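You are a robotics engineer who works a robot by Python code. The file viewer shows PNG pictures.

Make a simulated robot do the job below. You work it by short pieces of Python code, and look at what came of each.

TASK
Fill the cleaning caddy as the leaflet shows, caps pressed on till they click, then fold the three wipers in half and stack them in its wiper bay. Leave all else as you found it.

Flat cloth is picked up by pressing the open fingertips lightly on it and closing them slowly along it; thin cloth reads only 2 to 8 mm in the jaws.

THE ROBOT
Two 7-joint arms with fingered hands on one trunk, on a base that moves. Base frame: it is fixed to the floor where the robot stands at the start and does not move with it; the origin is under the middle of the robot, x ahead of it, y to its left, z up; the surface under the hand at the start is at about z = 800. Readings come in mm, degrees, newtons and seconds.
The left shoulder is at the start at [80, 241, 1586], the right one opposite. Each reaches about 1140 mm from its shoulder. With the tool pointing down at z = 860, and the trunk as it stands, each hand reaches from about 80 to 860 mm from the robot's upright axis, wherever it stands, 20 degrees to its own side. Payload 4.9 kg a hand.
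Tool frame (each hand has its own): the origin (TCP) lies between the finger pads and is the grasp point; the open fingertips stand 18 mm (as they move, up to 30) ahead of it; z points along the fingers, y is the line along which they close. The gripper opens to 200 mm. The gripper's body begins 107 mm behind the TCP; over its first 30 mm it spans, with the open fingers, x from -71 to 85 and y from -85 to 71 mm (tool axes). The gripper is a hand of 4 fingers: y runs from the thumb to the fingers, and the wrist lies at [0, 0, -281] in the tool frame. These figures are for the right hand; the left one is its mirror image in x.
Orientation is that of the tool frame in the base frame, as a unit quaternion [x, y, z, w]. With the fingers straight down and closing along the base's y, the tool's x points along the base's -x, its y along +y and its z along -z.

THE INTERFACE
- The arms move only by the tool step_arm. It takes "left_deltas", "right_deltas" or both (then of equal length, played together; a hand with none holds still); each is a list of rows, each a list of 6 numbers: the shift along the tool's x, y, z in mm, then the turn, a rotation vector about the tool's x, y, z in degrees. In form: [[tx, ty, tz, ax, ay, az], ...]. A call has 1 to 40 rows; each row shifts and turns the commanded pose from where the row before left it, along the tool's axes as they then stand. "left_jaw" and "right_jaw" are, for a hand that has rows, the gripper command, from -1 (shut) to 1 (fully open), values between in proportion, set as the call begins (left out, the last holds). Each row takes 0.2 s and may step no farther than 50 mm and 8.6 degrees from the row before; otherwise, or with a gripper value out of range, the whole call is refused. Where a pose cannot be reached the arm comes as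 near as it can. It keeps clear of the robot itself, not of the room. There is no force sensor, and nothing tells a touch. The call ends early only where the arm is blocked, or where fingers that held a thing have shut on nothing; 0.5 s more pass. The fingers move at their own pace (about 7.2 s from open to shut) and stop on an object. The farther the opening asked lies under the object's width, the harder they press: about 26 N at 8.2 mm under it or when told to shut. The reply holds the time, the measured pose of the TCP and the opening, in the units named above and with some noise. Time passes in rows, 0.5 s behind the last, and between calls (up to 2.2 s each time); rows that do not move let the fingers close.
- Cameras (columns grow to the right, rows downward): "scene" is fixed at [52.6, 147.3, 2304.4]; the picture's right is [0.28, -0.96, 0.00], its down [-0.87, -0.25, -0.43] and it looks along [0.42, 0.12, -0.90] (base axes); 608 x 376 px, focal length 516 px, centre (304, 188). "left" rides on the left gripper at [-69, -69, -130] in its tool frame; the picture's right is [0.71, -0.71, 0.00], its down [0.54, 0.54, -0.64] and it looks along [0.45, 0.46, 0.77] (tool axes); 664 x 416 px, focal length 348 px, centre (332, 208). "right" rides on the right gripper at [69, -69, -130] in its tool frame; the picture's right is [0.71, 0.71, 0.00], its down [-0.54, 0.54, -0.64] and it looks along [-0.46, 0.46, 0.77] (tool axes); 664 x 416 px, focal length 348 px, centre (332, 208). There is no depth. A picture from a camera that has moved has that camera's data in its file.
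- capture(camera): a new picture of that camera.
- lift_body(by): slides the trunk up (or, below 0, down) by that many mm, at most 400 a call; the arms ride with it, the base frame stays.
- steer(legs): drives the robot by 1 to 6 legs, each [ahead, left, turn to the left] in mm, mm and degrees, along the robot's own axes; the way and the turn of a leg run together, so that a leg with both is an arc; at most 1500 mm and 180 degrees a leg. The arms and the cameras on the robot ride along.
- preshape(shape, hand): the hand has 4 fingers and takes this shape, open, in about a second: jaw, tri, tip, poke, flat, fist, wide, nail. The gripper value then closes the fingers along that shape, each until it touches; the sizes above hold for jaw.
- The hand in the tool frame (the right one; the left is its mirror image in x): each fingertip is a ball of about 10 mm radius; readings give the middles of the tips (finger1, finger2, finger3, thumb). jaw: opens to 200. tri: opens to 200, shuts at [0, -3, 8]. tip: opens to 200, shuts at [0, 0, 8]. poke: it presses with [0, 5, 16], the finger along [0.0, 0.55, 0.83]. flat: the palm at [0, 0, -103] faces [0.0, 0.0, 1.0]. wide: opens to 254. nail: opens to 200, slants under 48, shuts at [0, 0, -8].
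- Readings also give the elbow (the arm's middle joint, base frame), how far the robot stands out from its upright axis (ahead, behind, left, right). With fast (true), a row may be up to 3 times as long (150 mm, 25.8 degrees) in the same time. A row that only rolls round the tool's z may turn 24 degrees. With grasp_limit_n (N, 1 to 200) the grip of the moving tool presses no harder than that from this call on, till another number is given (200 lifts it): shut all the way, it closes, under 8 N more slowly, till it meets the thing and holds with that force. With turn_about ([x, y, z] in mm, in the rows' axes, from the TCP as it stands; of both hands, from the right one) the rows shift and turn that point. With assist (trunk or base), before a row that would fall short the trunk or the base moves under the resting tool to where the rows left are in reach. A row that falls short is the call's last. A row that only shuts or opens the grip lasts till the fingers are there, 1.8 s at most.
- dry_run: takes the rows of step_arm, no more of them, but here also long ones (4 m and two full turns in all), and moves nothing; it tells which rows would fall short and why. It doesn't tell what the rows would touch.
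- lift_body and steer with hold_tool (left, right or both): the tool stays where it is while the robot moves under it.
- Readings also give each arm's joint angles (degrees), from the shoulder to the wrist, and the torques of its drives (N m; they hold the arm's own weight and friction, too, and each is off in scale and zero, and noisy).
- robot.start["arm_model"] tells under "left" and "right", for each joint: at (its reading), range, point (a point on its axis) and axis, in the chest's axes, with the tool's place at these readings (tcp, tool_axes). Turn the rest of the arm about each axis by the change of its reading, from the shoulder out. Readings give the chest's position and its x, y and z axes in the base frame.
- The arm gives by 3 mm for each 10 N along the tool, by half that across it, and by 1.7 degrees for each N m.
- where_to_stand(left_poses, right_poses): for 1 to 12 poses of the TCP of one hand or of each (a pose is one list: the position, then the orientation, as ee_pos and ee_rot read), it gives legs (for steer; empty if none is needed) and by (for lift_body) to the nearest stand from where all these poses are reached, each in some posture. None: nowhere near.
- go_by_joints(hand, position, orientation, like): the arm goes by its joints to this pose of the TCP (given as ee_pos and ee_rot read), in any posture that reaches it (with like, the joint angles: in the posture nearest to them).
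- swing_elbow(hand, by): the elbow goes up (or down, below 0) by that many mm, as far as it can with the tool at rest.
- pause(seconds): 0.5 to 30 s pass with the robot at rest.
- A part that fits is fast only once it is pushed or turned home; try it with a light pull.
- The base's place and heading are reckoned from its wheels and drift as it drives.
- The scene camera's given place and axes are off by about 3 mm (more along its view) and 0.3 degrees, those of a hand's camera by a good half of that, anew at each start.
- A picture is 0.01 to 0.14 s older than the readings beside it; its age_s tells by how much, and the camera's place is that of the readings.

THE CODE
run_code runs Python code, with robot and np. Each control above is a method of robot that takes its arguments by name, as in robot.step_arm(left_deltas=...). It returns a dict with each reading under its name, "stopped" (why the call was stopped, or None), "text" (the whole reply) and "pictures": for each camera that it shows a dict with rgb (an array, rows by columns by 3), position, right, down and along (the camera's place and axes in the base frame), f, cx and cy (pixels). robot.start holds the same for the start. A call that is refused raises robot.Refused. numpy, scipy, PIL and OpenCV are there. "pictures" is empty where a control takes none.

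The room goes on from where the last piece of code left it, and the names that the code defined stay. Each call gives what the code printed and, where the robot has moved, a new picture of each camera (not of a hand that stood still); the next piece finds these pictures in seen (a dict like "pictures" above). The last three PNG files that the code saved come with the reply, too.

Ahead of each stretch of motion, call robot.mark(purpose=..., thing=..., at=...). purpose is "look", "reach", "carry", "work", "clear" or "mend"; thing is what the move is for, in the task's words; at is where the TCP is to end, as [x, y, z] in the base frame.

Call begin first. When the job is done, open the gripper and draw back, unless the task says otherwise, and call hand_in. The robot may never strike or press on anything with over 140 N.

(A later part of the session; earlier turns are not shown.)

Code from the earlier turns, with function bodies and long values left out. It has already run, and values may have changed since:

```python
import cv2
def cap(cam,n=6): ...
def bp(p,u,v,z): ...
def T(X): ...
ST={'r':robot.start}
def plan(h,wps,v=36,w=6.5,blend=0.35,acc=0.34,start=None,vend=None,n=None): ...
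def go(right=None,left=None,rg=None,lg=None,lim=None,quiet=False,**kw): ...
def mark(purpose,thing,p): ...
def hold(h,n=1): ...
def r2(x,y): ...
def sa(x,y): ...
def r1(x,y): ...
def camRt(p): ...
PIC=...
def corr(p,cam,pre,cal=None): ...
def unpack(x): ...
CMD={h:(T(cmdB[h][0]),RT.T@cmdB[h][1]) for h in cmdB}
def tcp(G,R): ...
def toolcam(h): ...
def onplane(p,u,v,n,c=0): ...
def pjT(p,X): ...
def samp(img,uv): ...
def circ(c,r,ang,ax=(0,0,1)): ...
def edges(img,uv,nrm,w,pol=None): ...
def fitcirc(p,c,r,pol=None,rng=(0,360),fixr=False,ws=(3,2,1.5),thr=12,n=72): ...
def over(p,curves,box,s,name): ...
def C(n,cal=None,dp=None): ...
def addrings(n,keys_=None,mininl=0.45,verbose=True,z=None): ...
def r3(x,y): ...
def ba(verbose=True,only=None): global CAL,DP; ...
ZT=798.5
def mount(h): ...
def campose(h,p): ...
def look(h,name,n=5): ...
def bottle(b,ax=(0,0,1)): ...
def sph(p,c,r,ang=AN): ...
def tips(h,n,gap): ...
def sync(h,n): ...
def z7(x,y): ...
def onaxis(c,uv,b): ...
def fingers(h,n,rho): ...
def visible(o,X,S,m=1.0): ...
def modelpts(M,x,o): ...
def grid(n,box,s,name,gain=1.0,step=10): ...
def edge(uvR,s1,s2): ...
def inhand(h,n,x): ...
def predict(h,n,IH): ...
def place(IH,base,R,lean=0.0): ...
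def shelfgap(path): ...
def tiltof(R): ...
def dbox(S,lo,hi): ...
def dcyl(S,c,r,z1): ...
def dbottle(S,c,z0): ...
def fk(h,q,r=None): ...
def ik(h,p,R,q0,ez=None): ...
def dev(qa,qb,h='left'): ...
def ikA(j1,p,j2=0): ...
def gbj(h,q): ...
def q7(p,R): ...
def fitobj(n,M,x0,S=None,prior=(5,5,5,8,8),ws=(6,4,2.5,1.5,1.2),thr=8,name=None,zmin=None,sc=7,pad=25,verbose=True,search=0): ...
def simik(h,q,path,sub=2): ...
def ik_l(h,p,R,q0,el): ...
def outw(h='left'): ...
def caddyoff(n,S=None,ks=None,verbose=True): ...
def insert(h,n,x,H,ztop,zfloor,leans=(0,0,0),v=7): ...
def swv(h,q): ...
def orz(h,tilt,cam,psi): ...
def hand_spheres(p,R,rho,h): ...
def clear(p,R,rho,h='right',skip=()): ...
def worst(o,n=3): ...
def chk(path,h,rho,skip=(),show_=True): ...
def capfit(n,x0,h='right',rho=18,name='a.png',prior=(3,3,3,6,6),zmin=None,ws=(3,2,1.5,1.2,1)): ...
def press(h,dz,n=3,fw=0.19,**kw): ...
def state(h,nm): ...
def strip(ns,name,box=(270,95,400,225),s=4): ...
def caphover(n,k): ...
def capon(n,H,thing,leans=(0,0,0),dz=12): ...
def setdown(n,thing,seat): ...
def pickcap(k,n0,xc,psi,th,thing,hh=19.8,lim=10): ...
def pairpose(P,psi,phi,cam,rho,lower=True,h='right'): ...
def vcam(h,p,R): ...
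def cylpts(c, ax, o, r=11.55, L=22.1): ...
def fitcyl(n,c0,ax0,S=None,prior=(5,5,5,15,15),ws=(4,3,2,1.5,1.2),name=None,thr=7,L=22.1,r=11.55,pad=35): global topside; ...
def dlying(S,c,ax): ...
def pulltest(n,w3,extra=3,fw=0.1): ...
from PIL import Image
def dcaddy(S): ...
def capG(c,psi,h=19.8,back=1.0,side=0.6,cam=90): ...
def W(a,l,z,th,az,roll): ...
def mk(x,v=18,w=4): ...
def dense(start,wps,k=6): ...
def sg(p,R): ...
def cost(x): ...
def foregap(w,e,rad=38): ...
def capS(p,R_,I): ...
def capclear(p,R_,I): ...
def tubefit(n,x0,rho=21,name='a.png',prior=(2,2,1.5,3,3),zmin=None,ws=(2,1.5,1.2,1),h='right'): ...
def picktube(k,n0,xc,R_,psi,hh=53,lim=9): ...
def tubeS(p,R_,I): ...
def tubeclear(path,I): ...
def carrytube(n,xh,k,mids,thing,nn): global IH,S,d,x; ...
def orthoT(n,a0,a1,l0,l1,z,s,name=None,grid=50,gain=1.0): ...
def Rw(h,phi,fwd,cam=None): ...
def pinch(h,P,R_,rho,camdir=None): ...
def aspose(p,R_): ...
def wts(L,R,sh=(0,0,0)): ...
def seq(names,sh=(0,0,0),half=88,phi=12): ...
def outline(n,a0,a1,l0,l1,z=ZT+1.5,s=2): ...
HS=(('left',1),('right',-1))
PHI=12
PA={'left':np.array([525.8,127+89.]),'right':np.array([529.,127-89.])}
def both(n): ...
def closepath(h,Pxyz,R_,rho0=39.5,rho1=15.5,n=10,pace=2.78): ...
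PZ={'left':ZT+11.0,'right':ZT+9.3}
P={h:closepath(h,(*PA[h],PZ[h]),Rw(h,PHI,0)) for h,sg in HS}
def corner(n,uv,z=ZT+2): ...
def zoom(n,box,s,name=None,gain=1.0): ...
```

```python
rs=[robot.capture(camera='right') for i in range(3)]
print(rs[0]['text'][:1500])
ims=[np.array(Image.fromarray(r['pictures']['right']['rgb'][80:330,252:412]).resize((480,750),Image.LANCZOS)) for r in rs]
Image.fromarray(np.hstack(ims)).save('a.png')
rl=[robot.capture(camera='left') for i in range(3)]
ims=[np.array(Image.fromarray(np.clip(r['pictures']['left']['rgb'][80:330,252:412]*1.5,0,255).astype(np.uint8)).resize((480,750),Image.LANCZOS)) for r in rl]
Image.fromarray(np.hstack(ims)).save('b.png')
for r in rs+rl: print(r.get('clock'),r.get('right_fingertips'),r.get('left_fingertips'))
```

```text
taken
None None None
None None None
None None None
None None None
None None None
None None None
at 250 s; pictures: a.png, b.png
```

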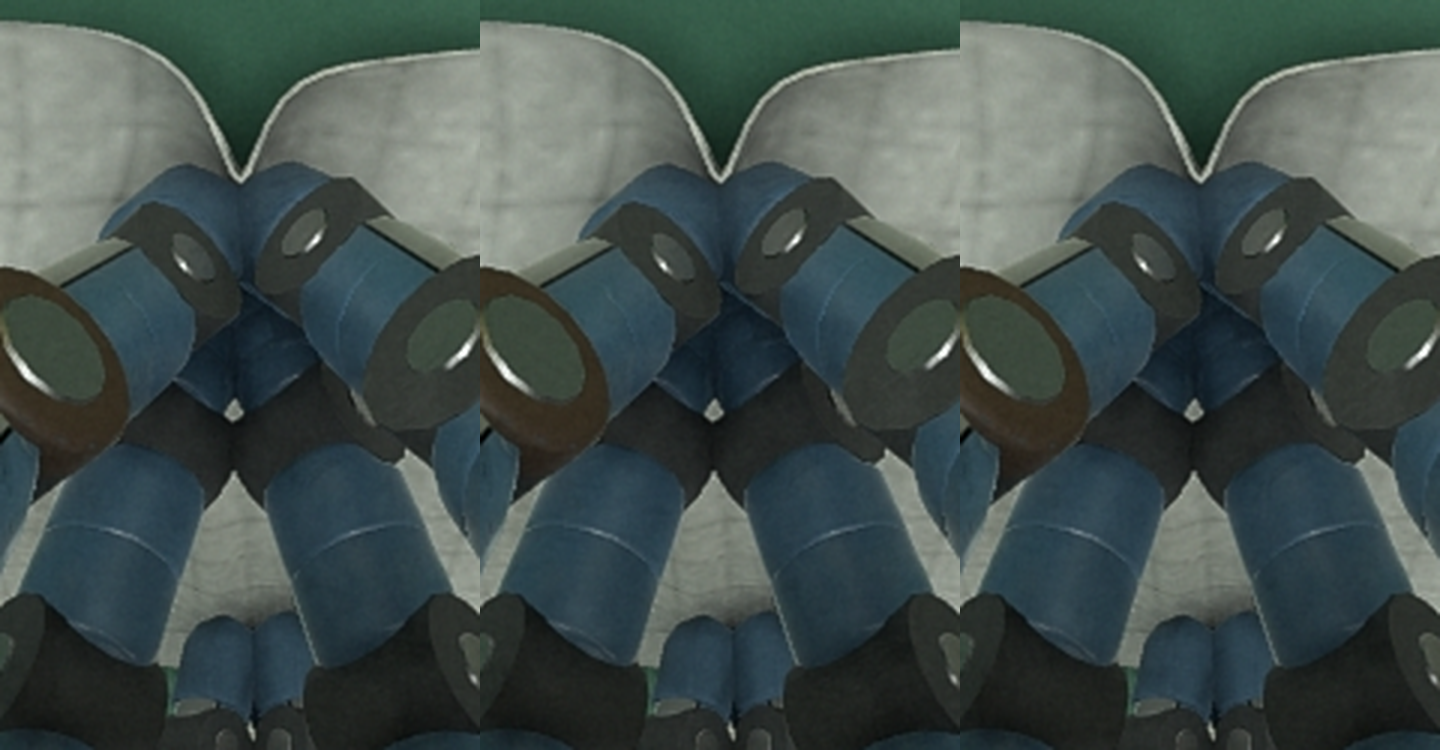

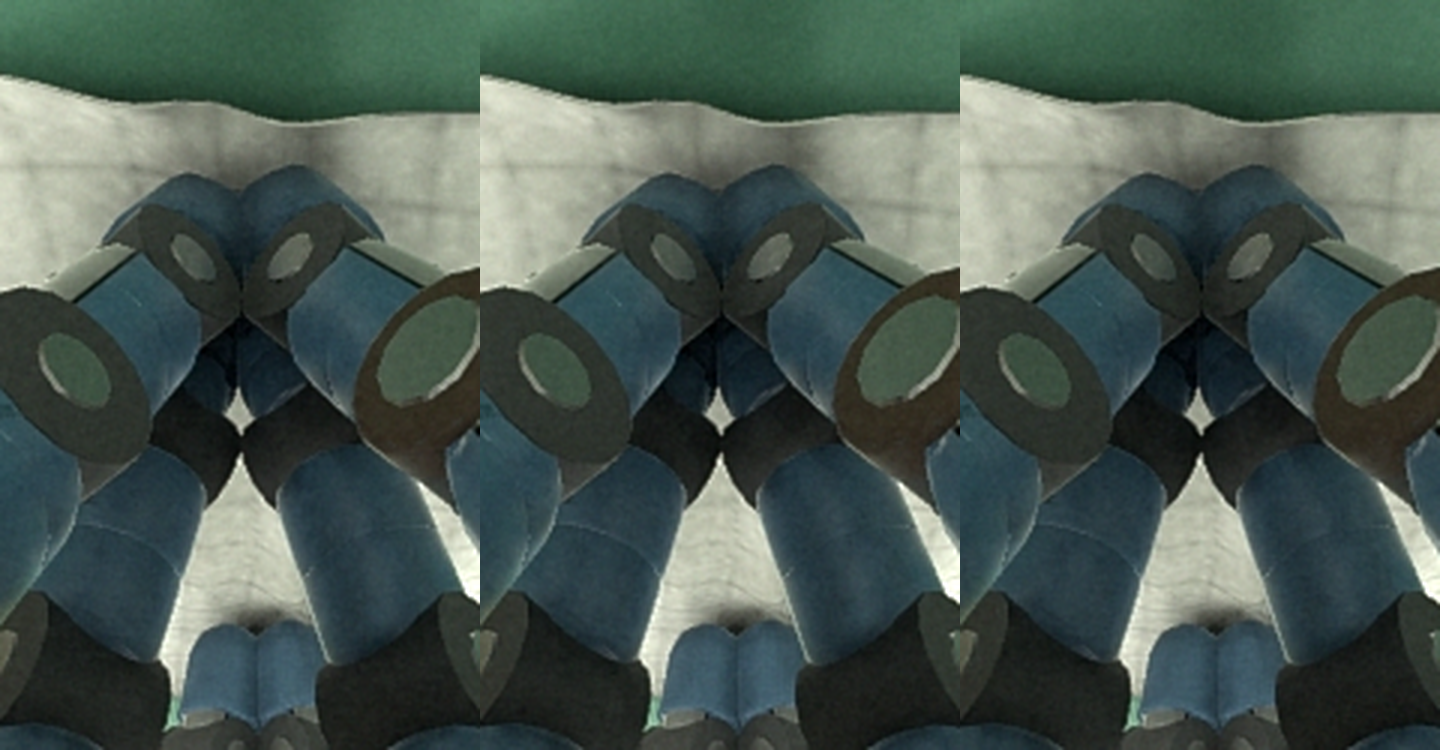

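```python
mark('mend','white wiper',pinch('right',(*PA['right'],PZ['right']),Rw('right',PHI,0),40)[0])
P={h:[pinch(h,(*PA[h],PZ[h]),Rw(h,PHI,0),min(40,12+2.78*(i+1))) for i in range(11)] for h,sg in HS}
go(right=P['right'],left=P['left'],rg=60,lg=60,quiet=True)
both('71')
def clothcorners(n,z):
    """the two outer corners, as the outer camera sees them"""
    im=C(n)['rgb'].astype(float); g=(im[...,1]-np.maximum(im[...,0],im[...,2]*0.9)); 
    m=(im[...,0]>np.maximum(70,0.82*im[...,1])).astype(np.uint8); m=cv2.morphologyEx(m,cv2.MORPH_OPEN,np.ones((2,2),np.uint8))
    k,lab,st,_=cv2.connectedComponentsWithStats(m); seeds=lab[60:118,150:510]; ids=[i for i in np.unique(seeds) if i and st[i,4]>1500]
    yy,xx=np.where(np.isin(lab,ids)&(np.arange(416)[:,None]<135)); out=[]
    for sg in (-1,1):
        j=np.argmax(sg*xx-yy*0.9); out.append(T(bp(C(n),xx[j]+.5+.5*sg,yy[j],z)).round(1))
    return sorted(out,key=lambda p:p[0])
for n,z in (('L69',ZT+4),('L71',ZT+4),('R69',ZT+2),('R71',ZT+2)): print(n,clothcorners(n,z))
```

```text
L71 tcp [525.9 192.9 827.6] give [0.1 2.9 4.4] rot [ 0.9 -0.7  0.4] gap 61.5 tq [-1.95, 10.34, -0.77, 9.16] stop None
    tips [[-41.9, 2.5, 8.4], [-0.6, 40.1, 8.3], [39.5, 0.6, 7.8], [-0.5, -42.7, 9.1]]
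R71 tcp [529.5  61.8 825.2] give [ 0.5 -2.2  3.7] rot [-0.9 -0.6 -0.3] gap 61.4 tq [-1.83, 15.42, 9.47, 6.7] stop None
    tips [[41.2, 2.1, 8.5], [0.3, 39.5, 8.1], [-40.1, 0.2, 7.9], [-1.0, -43.0, 9.0]]
L69 [array([409.5, 240.3, 802.5]), array([638.2, 243.2, 802.5])]
L71 [array([416. , 245.4, 802.5]), array([563.6, 232.6, 802.5])]
R69 [array([412.7,  13.4, 800.5]), array([641.9,  15. , 800.5])]
R71 [array([386.5,  28.3, 800.5]), array([621.5,   6.6, 800.5])]
at 254 s; pictures: scene, right, left
```

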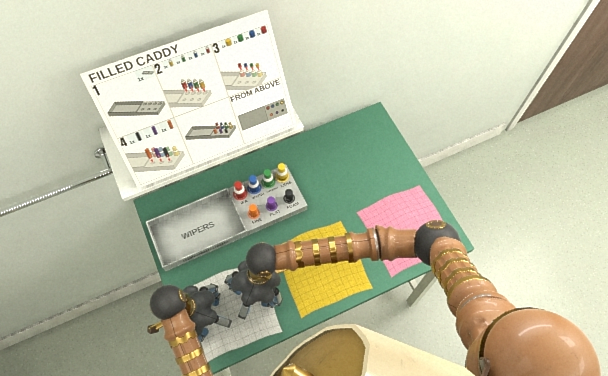

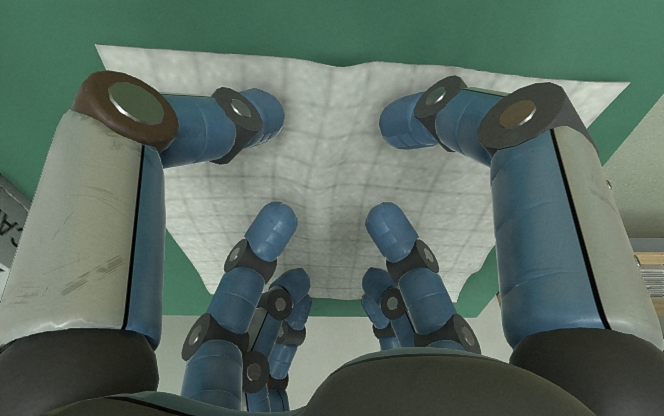

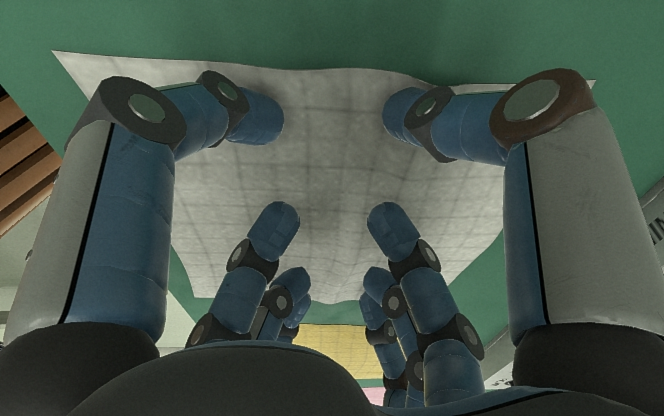

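```python
zoom('R70',(110,60,620,200),3,'a.png',1.3)
PIC['R71']=(cap('right',10),'right',False); PIC['L71']=(cap('left',10),'left',False); PIC['S71']=(cap('scene',8),'scene',True)
A=orthoT('R71',370,670,-20,270,ZT+2,2.6,grid=50,gain=1.3); Bm=orthoT('L71',370,670,-20,270,ZT+4,2.6,grid=50,gain=1.5); Image.fromarray(np.hstack([Bm,A])).save('b.png')
_=orthoT('S71',360,700,-60,300,ZT+2,2.6,'c.png')
```

```text
at 254 s; pictures: a.png, b.png, c.png
```

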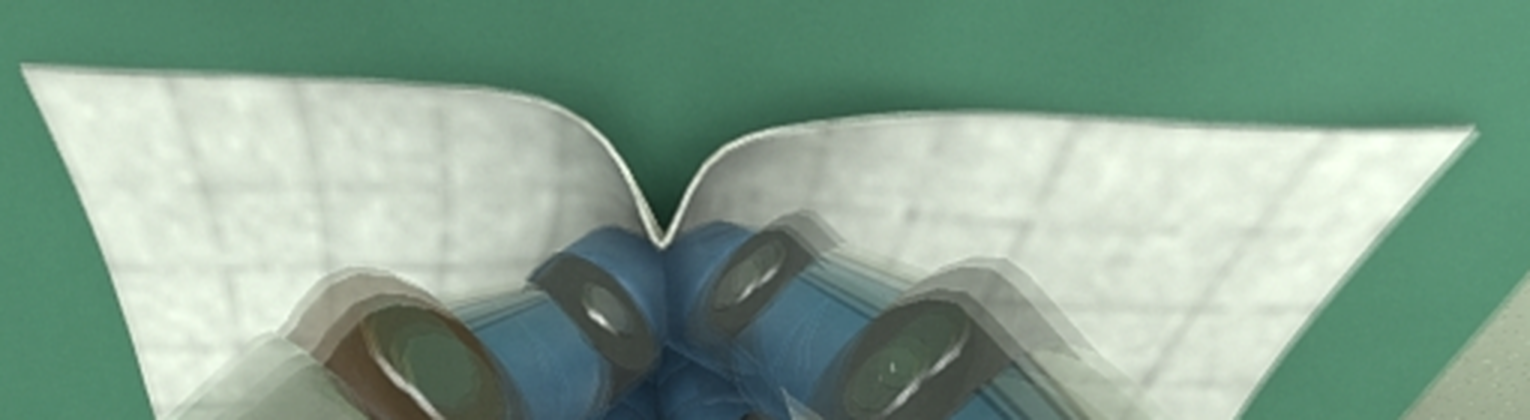

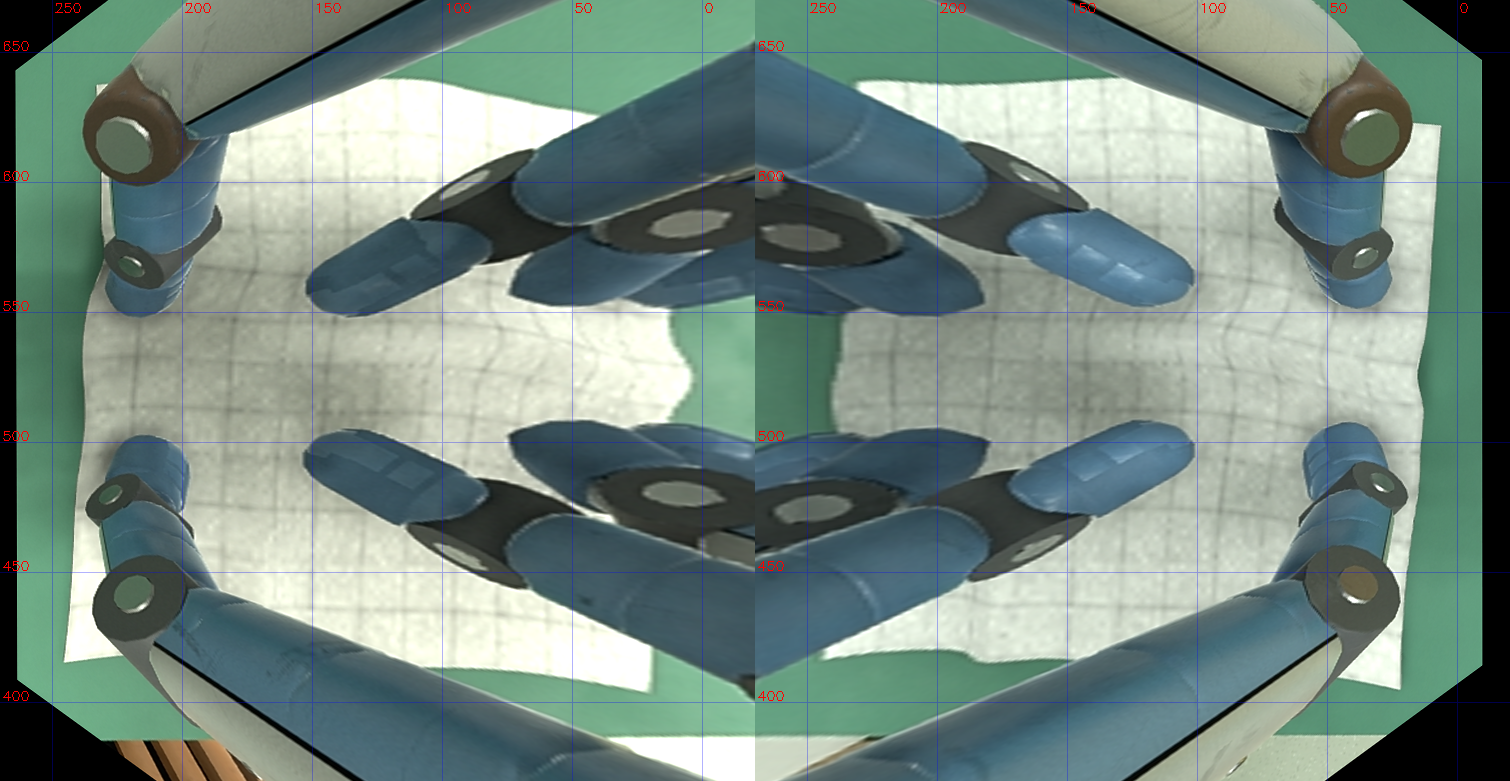

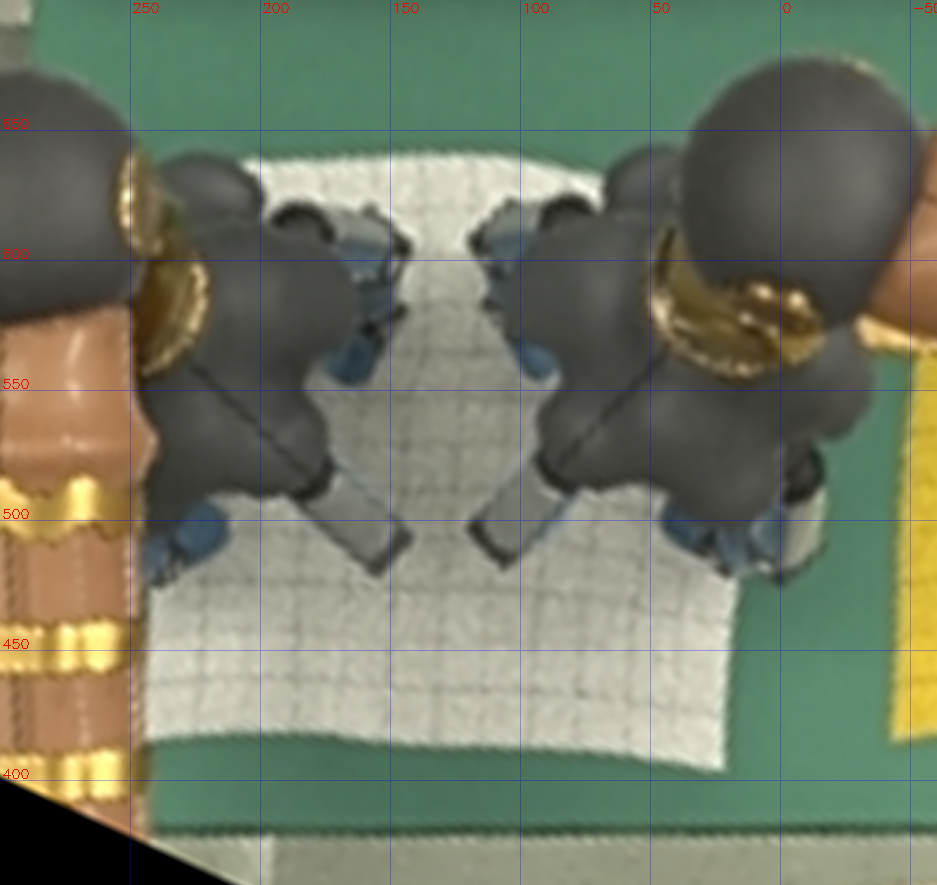

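```python
mark('work','white wiper',pinch('left',(*PA['left'],PZ['left']),Rw('left',PHI,0),15.5)[0])
go(left=[pinch('left',(*PA['left'],PZ['left']),Rw('left',PHI,0),max(26,40-2.78*(i+1))) for i in range(5)],lg=32,quiet=True)
state('left','L72'); print(ST['r']['left_fingertips']); PIC['L72']=(cap('left',8),'left',False)
A=orthoT('L71',390,660,120,270,ZT+4,3.5,grid=50,gain=1.5); Bm=orthoT('L72',390,660,120,270,ZT+4,3.5,grid=50,gain=1.5); Image.fromarray(np.hstack([A,Bm])).save('b.png')
```

```text
L72 tcp [525.4 199.7 821.8] give [-0.4  0.1  0.7] rot [-0.  -0.2 -0.1] gap 28.6 tq [1.23, 12.75, 1.83, 13.18] stop None
[[-19.5, 0.4, 5.8], [-0.5, 19.7, 6.6], [20.0, 0.1, 6.1], [0.3, -20.3, 6.1]]
at 256 s; pictures: scene, left, b.png
```

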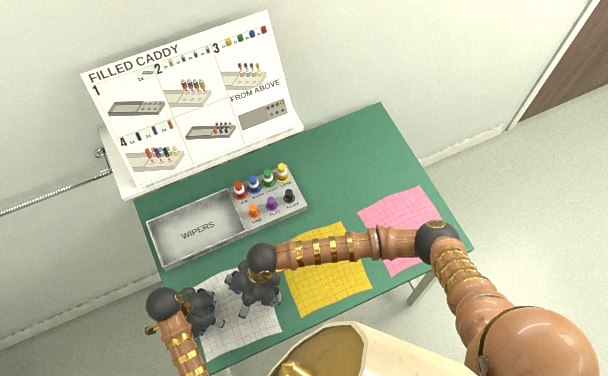

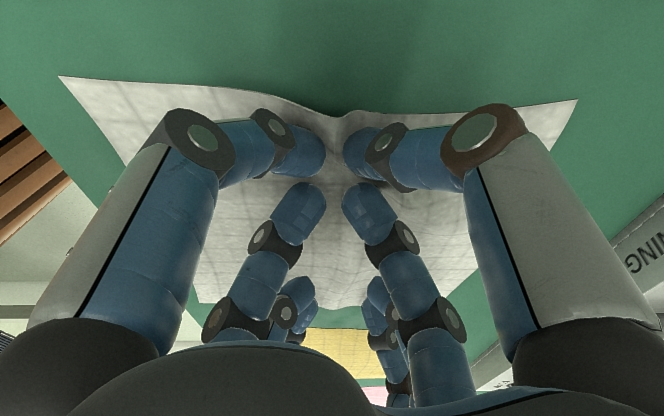

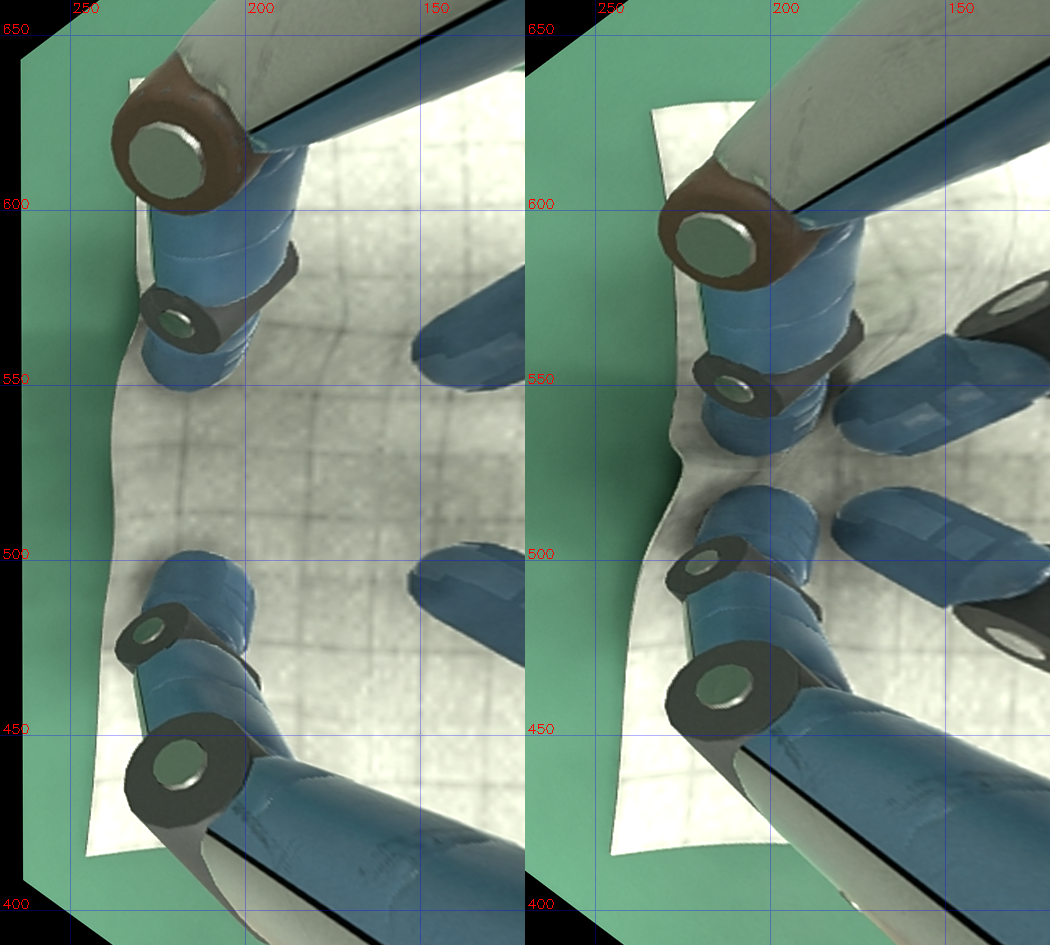

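```python
ZC={'left':ZT+14.3,'right':ZT+12.0}   # height of the fingertips' middles when they touch the cloth
PA={'left':np.array([522.5,211.]),'right':np.array([513.8,42.])}; PZ={h:ZC[h]-6.5 for h in ZC}
mark('mend','white wiper',pinch('right',(*PA['right'],PZ['right']),Rw('right',PHI,0),40)[0])
P={}
for h,sg in HS:
    R_=Rw(h,PHI,0); p=CMD[h][0]; up_=pinch(h,(*PA[h],ZC[h]+10),R_,40)[0]; dn=pinch(h,(*PA[h],PZ[h]),R_,40)[0]
    P[h]=[(p+[0,0,6],R_),(np.array([p[0],p[1],up_[2]-1]),R_)]+[(np.array([*(p[:2]+(up_[:2]-p[:2])*t),up_[2]]),R_) for t in (.15,.45,.8,1)]+[(up_+(dn-up_)*t,R_) for t in (.15,.45,.75,.92,1)]
go(right=P['right'][:1],left=P['left'][:1],quiet=True) if False else None
go(right=P['right'],left=P['left'],rg=60,lg=60,quiet=True)
both('73')
def pair(nl,nr,name,a0=380,a1=670,ll=(130,270),lr=(-15,125),s=3.2):
    Image.fromarray(np.hstack([orthoT(nl,a0,a1,*ll,ZT+4,s,gain=1.5),orthoT(nr,a0,a1,*lr,ZT+2,s,gain=1.25)])).save(name)
pair('L73','R73','a.png')
```

```text
L73 tcp [523.6 186.2 825.5] give [1.1 1.2 5.5] rot [ 0.5 -0.6 -0.1] gap 61.1 tq [-0.37, 8.6, 1.11, 7.75] stop None
    tips [[-38.9, 0.8, 7.5], [0.4, 39.7, 7.9], [39.2, -0.2, 7.6], [-0.3, -38.2, 7.2]]
R73 tcp [514.   67.9 823.3] give [ 0.2 -0.1  5.6] rot [-0.4 -0.3  0.3] gap 61.4 tq [-0.27, 16.22, 7.76, 3.95] stop None
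    tips [[39.8, 0.7, 7.0], [0.3, 39.5, 8.1], [-40.1, 0.2, 7.9], [-0.6, -37.9, 6.6]]
at 258 s; pictures: scene, right, left, a.png
```

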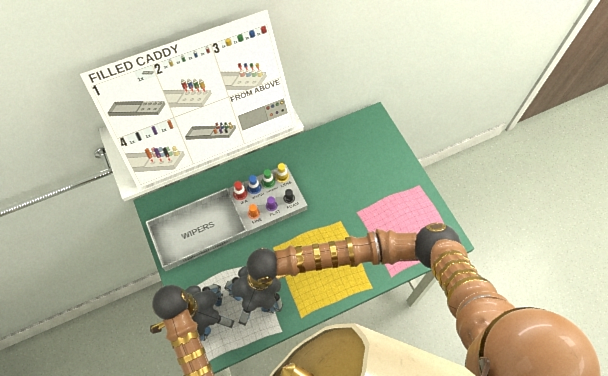

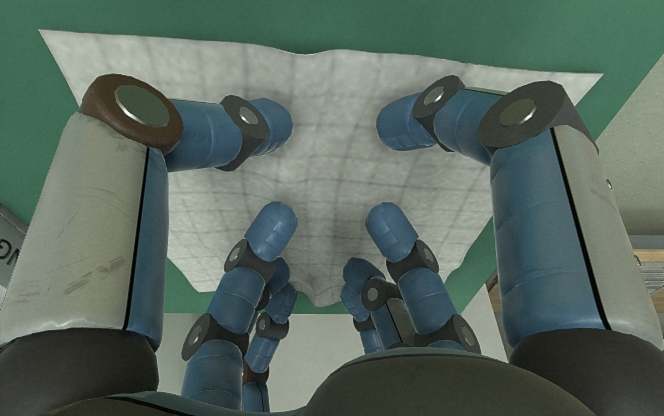

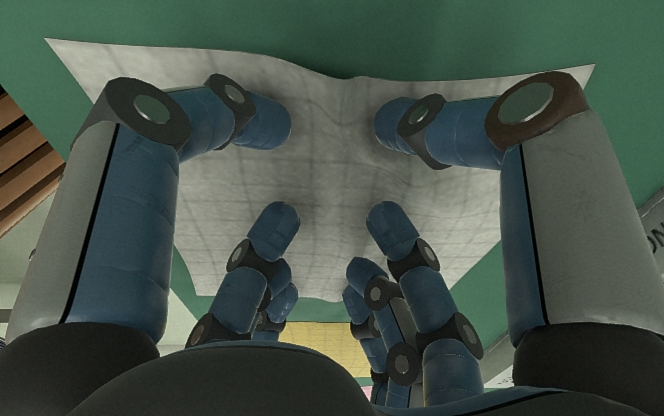

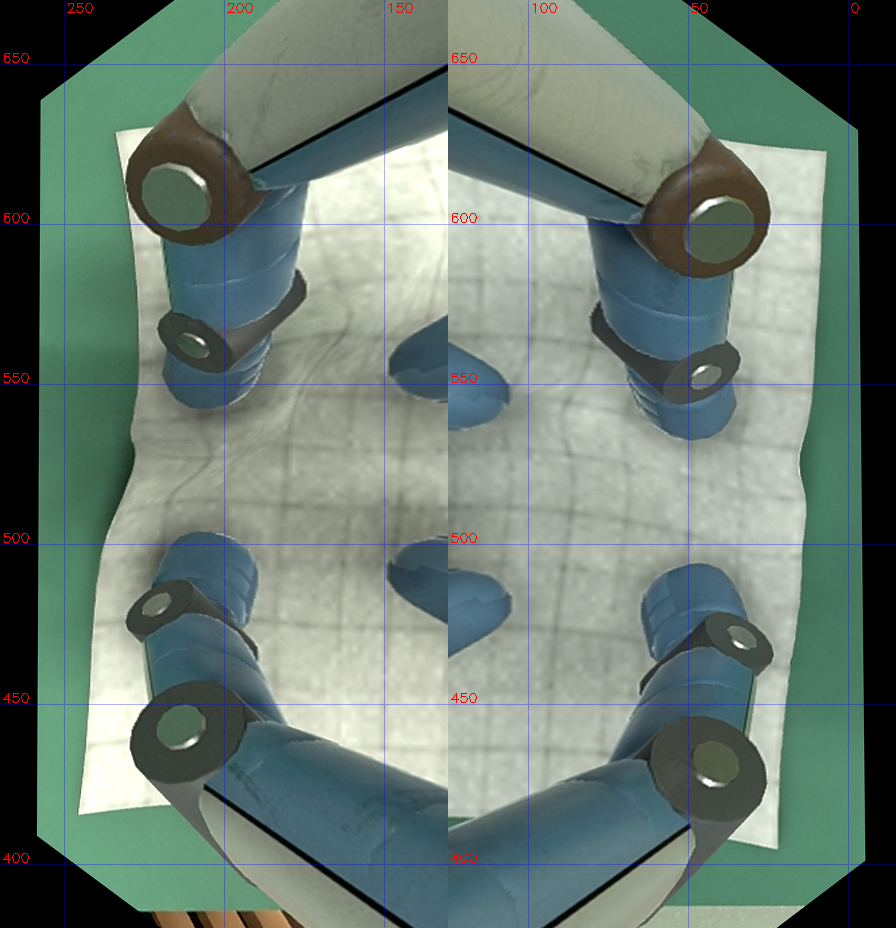

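```python
mark('work','white wiper',pinch('right',(*PA['right'],PZ['right']),Rw('right',PHI,0),15.5)[0])
P={h:closepath(h,(*PA[h],PZ[h]),Rw(h,PHI,0),rho1=15,n=9) for h,sg in HS}
go(right=P['right'],left=P['left'],rg=10,lg=10,lim=15,quiet=True)
both('74'); pair('L74','R74','a.png')
Image.fromarray(np.hstack([zoom('L74',(252,80,412,250),4,gain=1.6),zoom('R74',(252,80,412,250),4,gain=1.3)])).save('b.png')
```

```text
L74 tcp [522.8 201.8 818.2] give [ 0.3 -0.5  1.8] rot [-0.1 -0.4 -0.2] gap 27.4 tq [2.4, 10.61, 3.45, 10.92] stop None
    tips [[-7.7, -3.0, 3.4], [0.8, 9.0, 5.3], [6.1, -4.3, 4.0], [-0.1, -21.0, 2.4]]
R74 tcp [514.8  53.7 818.4] give [1.  2.9 4.4] rot [ 0.6 -0.4  0.3] gap 12.0 tq [2.76, 17.14, 6.35, 3.55] stop None
    tips [[11.9, 3.2, 6.2], [-0.6, 10.1, 5.8], [-10.1, -0.2, 4.7], [0.5, -12.4, 6.7]]
at 261 s; pictures: scene, right, left, a.png, b.png
```

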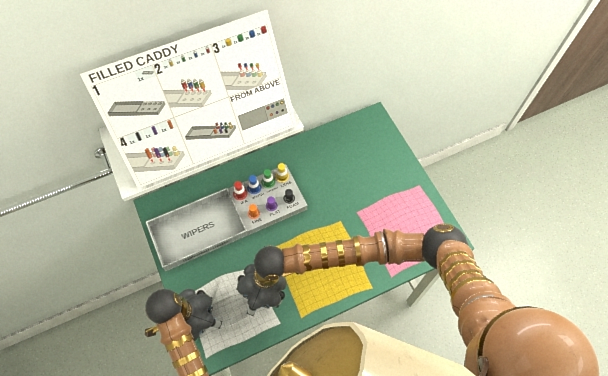

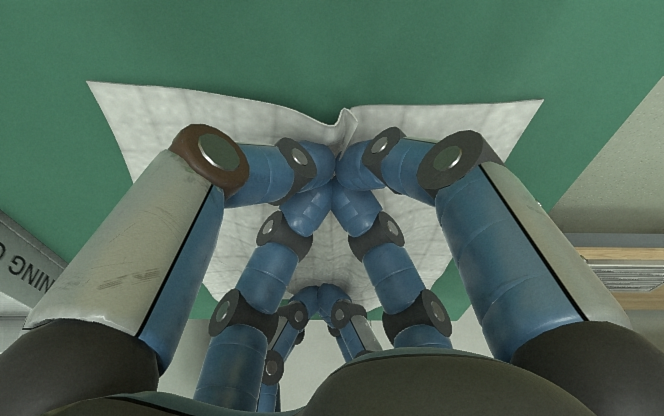

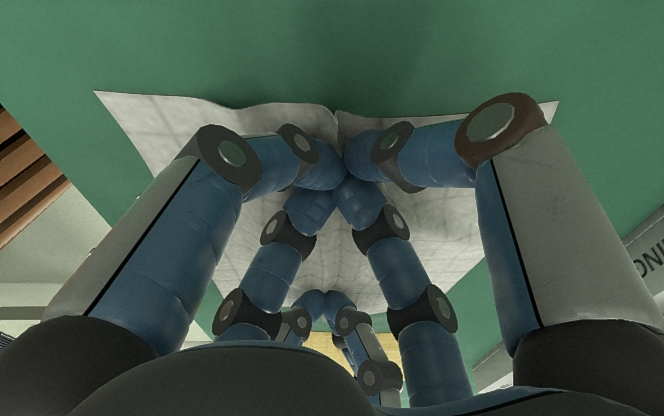

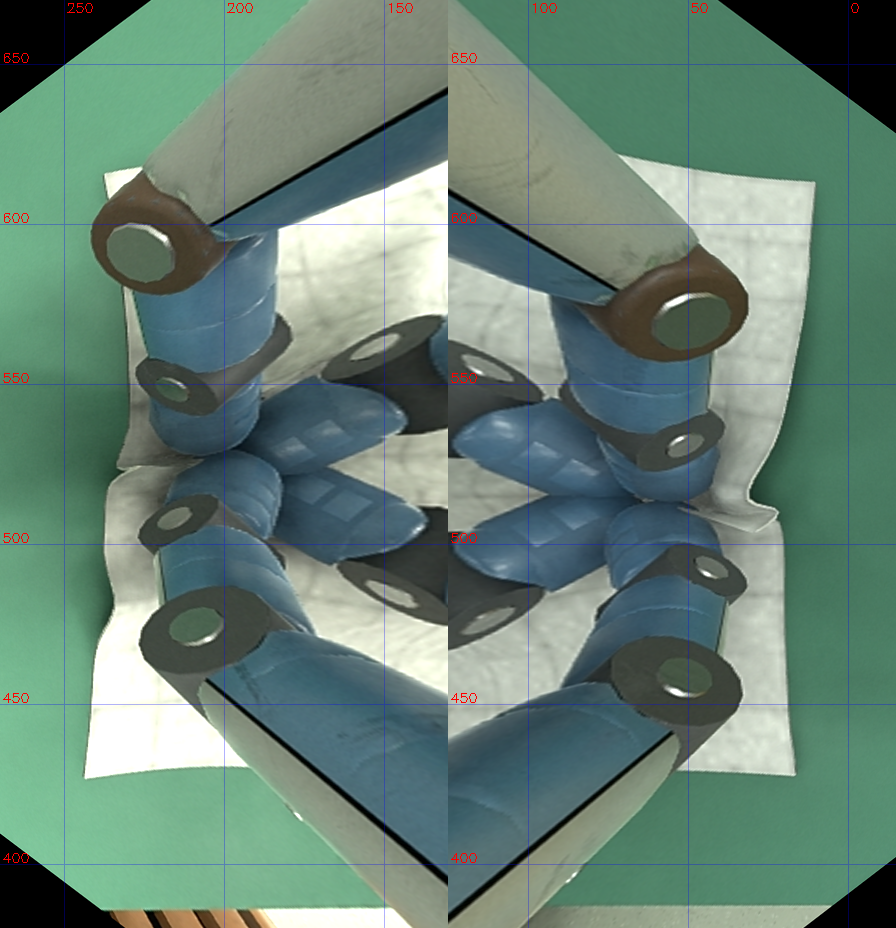

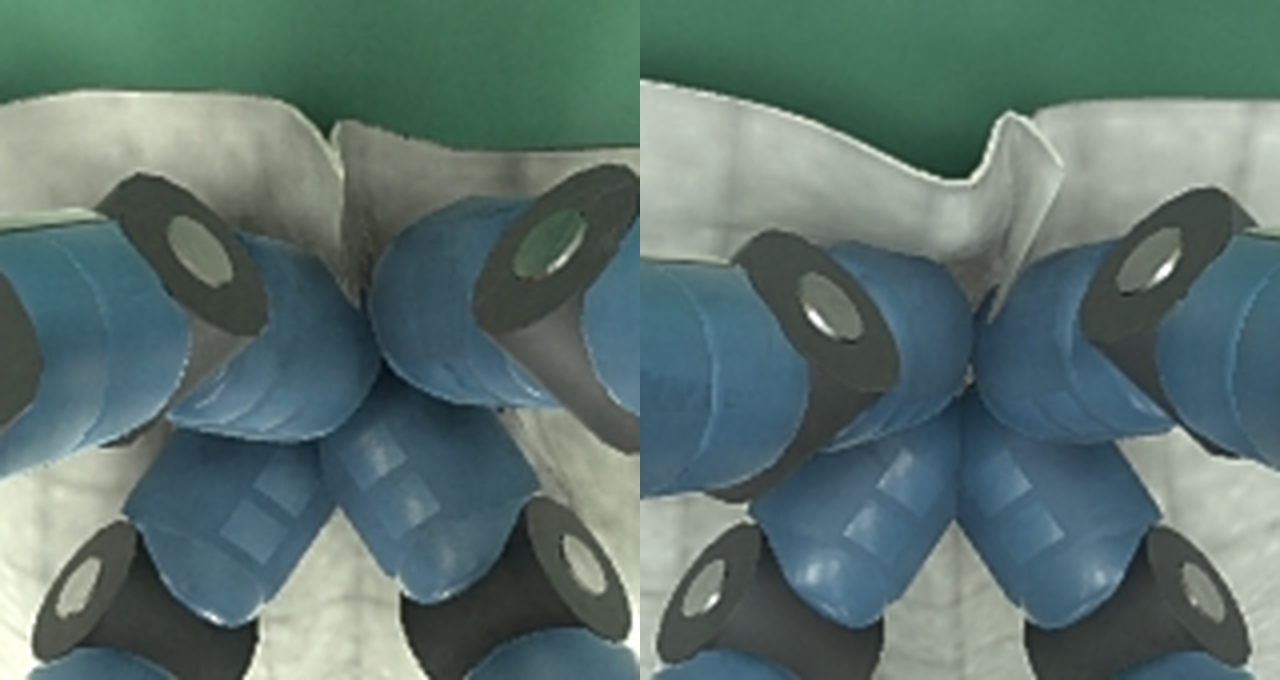

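```python
mark('carry','white wiper',pinch('right',(845,48,825),Rw('right',PHI,25),15)[0])
P={h:[pinch(h,(*PA[h],PZ[h]+dz),Rw(h,PHI,0),15) for dz in (2,5,9,15,23,31,37,40)] for h,sg in HS}
go(right=P['right'],left=P['left'],quiet=True)
both('75')
Image.fromarray(np.hstack([zoom('L75',(252,60,412,250),4,gain=1.6),zoom('R75',(252,60,412,250),4,gain=1.3)])).save('b.png')
```

```text
STOPPED stopped in row 8 (left hand): the held thing left the tool; the commanded pose is now the measured one
clock: 262.5
left_ee_pos: [271.9, 490.5, 854.1]
left_ee_rot: [0.993, -0.046, 0.072, 0.076]
left_finger_gap: 16.8
left_shape: jaw
left_fingertips: [[-10.1, -1.9, 5.2], [0.0, 11.6, 6.1], [10.3, -0.6, 6.1], [-0.6, -16.6, 5.3]]
left_joint angles: [-8.9, -0.6, 11.7, 111.4, 12.9, -110.4, -133.1]
left_joint torques: [1.01, 13.63, 1.66, 13.07, 0.28, 0.14, 0.39]
left_elbow: [-65.0, 262.0, 1023.0]
right_ee_pos: [362.1, 367.5, 854.2]
right_ee_rot: [-0.672, 0.733, 0.106, 0.006]
right_finger_gap: 8.1
right_shape: jaw
right_fingertips: [[14.1, 1.2, 6.2], [0.0, 12.4, 7.4], [-12.7, -0.7, 7.4], [0.2, -13.0, 8.
L75 tcp [522.5 202.5 855.2] give [-0.7  0.3  1.1] rot [ 0.  -0.   0.1] gap 16.8 tq [1.01, 13.63, 1.66, 13.07] stop stopped in row 8 (left hand): the held thing left the tool; the commanded pose is now the measured one
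    tips [[-10.1, -1.9, 5.2], [0.0, 11.6, 6.1], [10.3, -0.6, 6.1], [-0.6, -16.6, 5.3]]
R75 tcp [513.5  51.5 853.2] give [-0.   1.6 -1. ] rot [-0.   0.   0.1] gap 8.1 tq [-0.06, 19.35, 12.45, 8.44] stop stopped in row 8 (left hand): the held thing left the tool; the commanded pose is now the measured one
    tips [[14.1, 1.2, 6.2], [0.0, 12.4, 7.4], [-12.7, -0.7, 7.4], [0.2, -13.0, 8.4]]
at 263 s; pictures: scene, right, left, b.png
```

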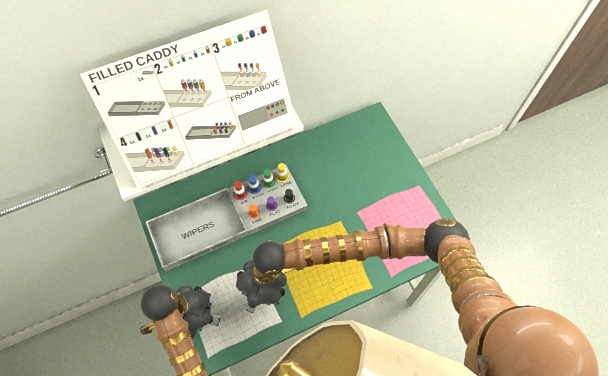

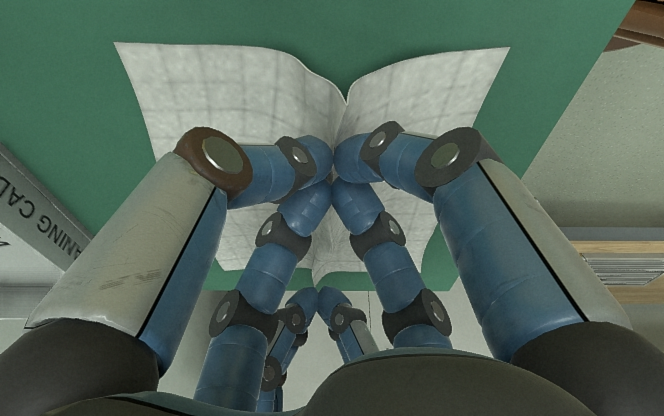

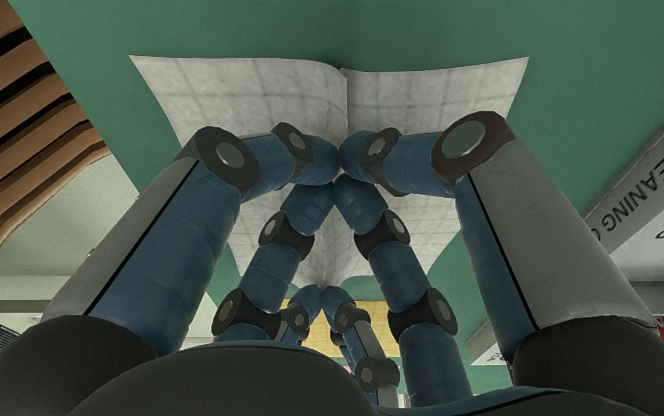

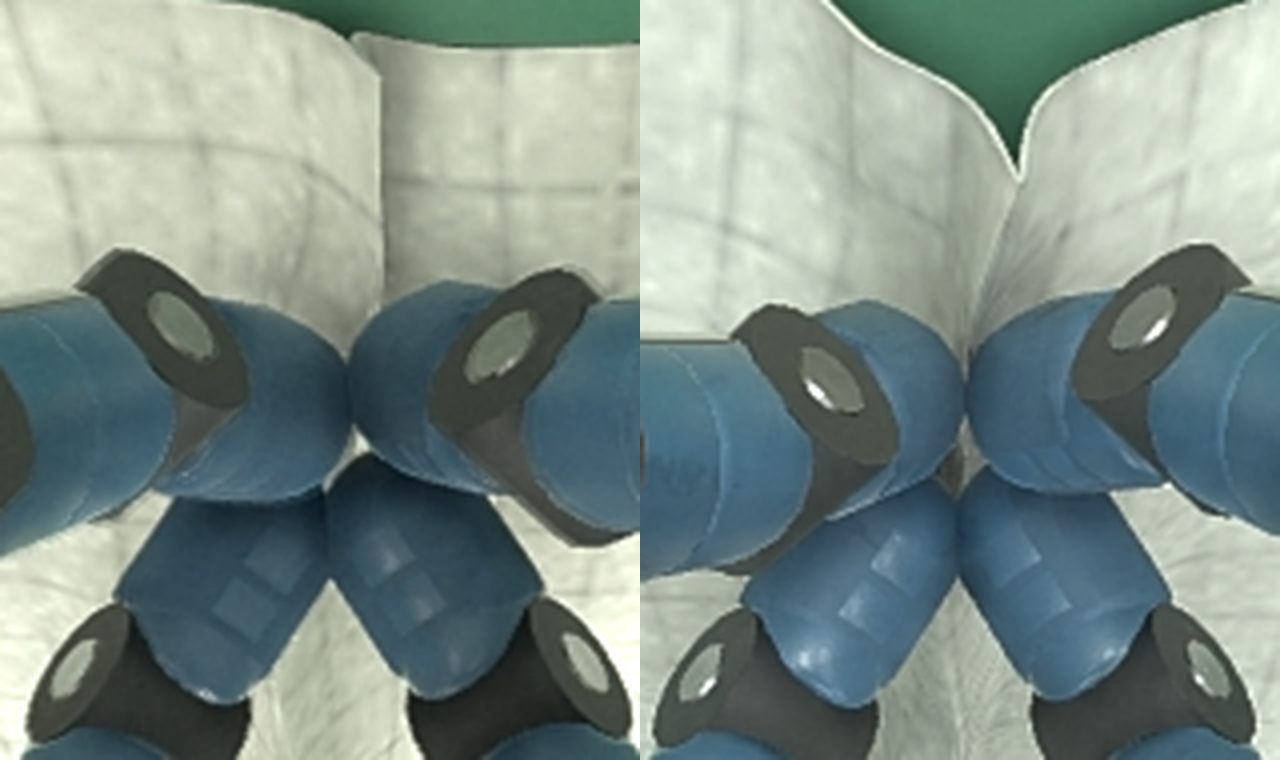

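```python
PIC['R75']=(cap('right',8),'right',False); PIC['L75']=(cap('left',8),'left',False); PIC['S75']=(cap('scene',8),'scene',True)
pair('L75','R75','a.png',ll=(110,270),lr=(-15,145))
Image.fromarray(np.hstack([zoom('L75',(252,220,412,340),5,gain=1.5),zoom('R75',(242,220,402,340),5,gain=1.3)])).save('b.png')
zoom('S75',(130,230,310,376),6,'c.png');
print(corner('L75',(130,55),ZT+4),corner('L75',(529,57),ZT+4),corner('R75',(114,42)),corner('R75',(510,47)))
```

```text
[425.4 238.9 802.5] [616.5 237.3 802.5] [614.9   9.9 800.5] [431.   10.8 800.5]
at 263 s; pictures: a.png, b.png, c.png
```

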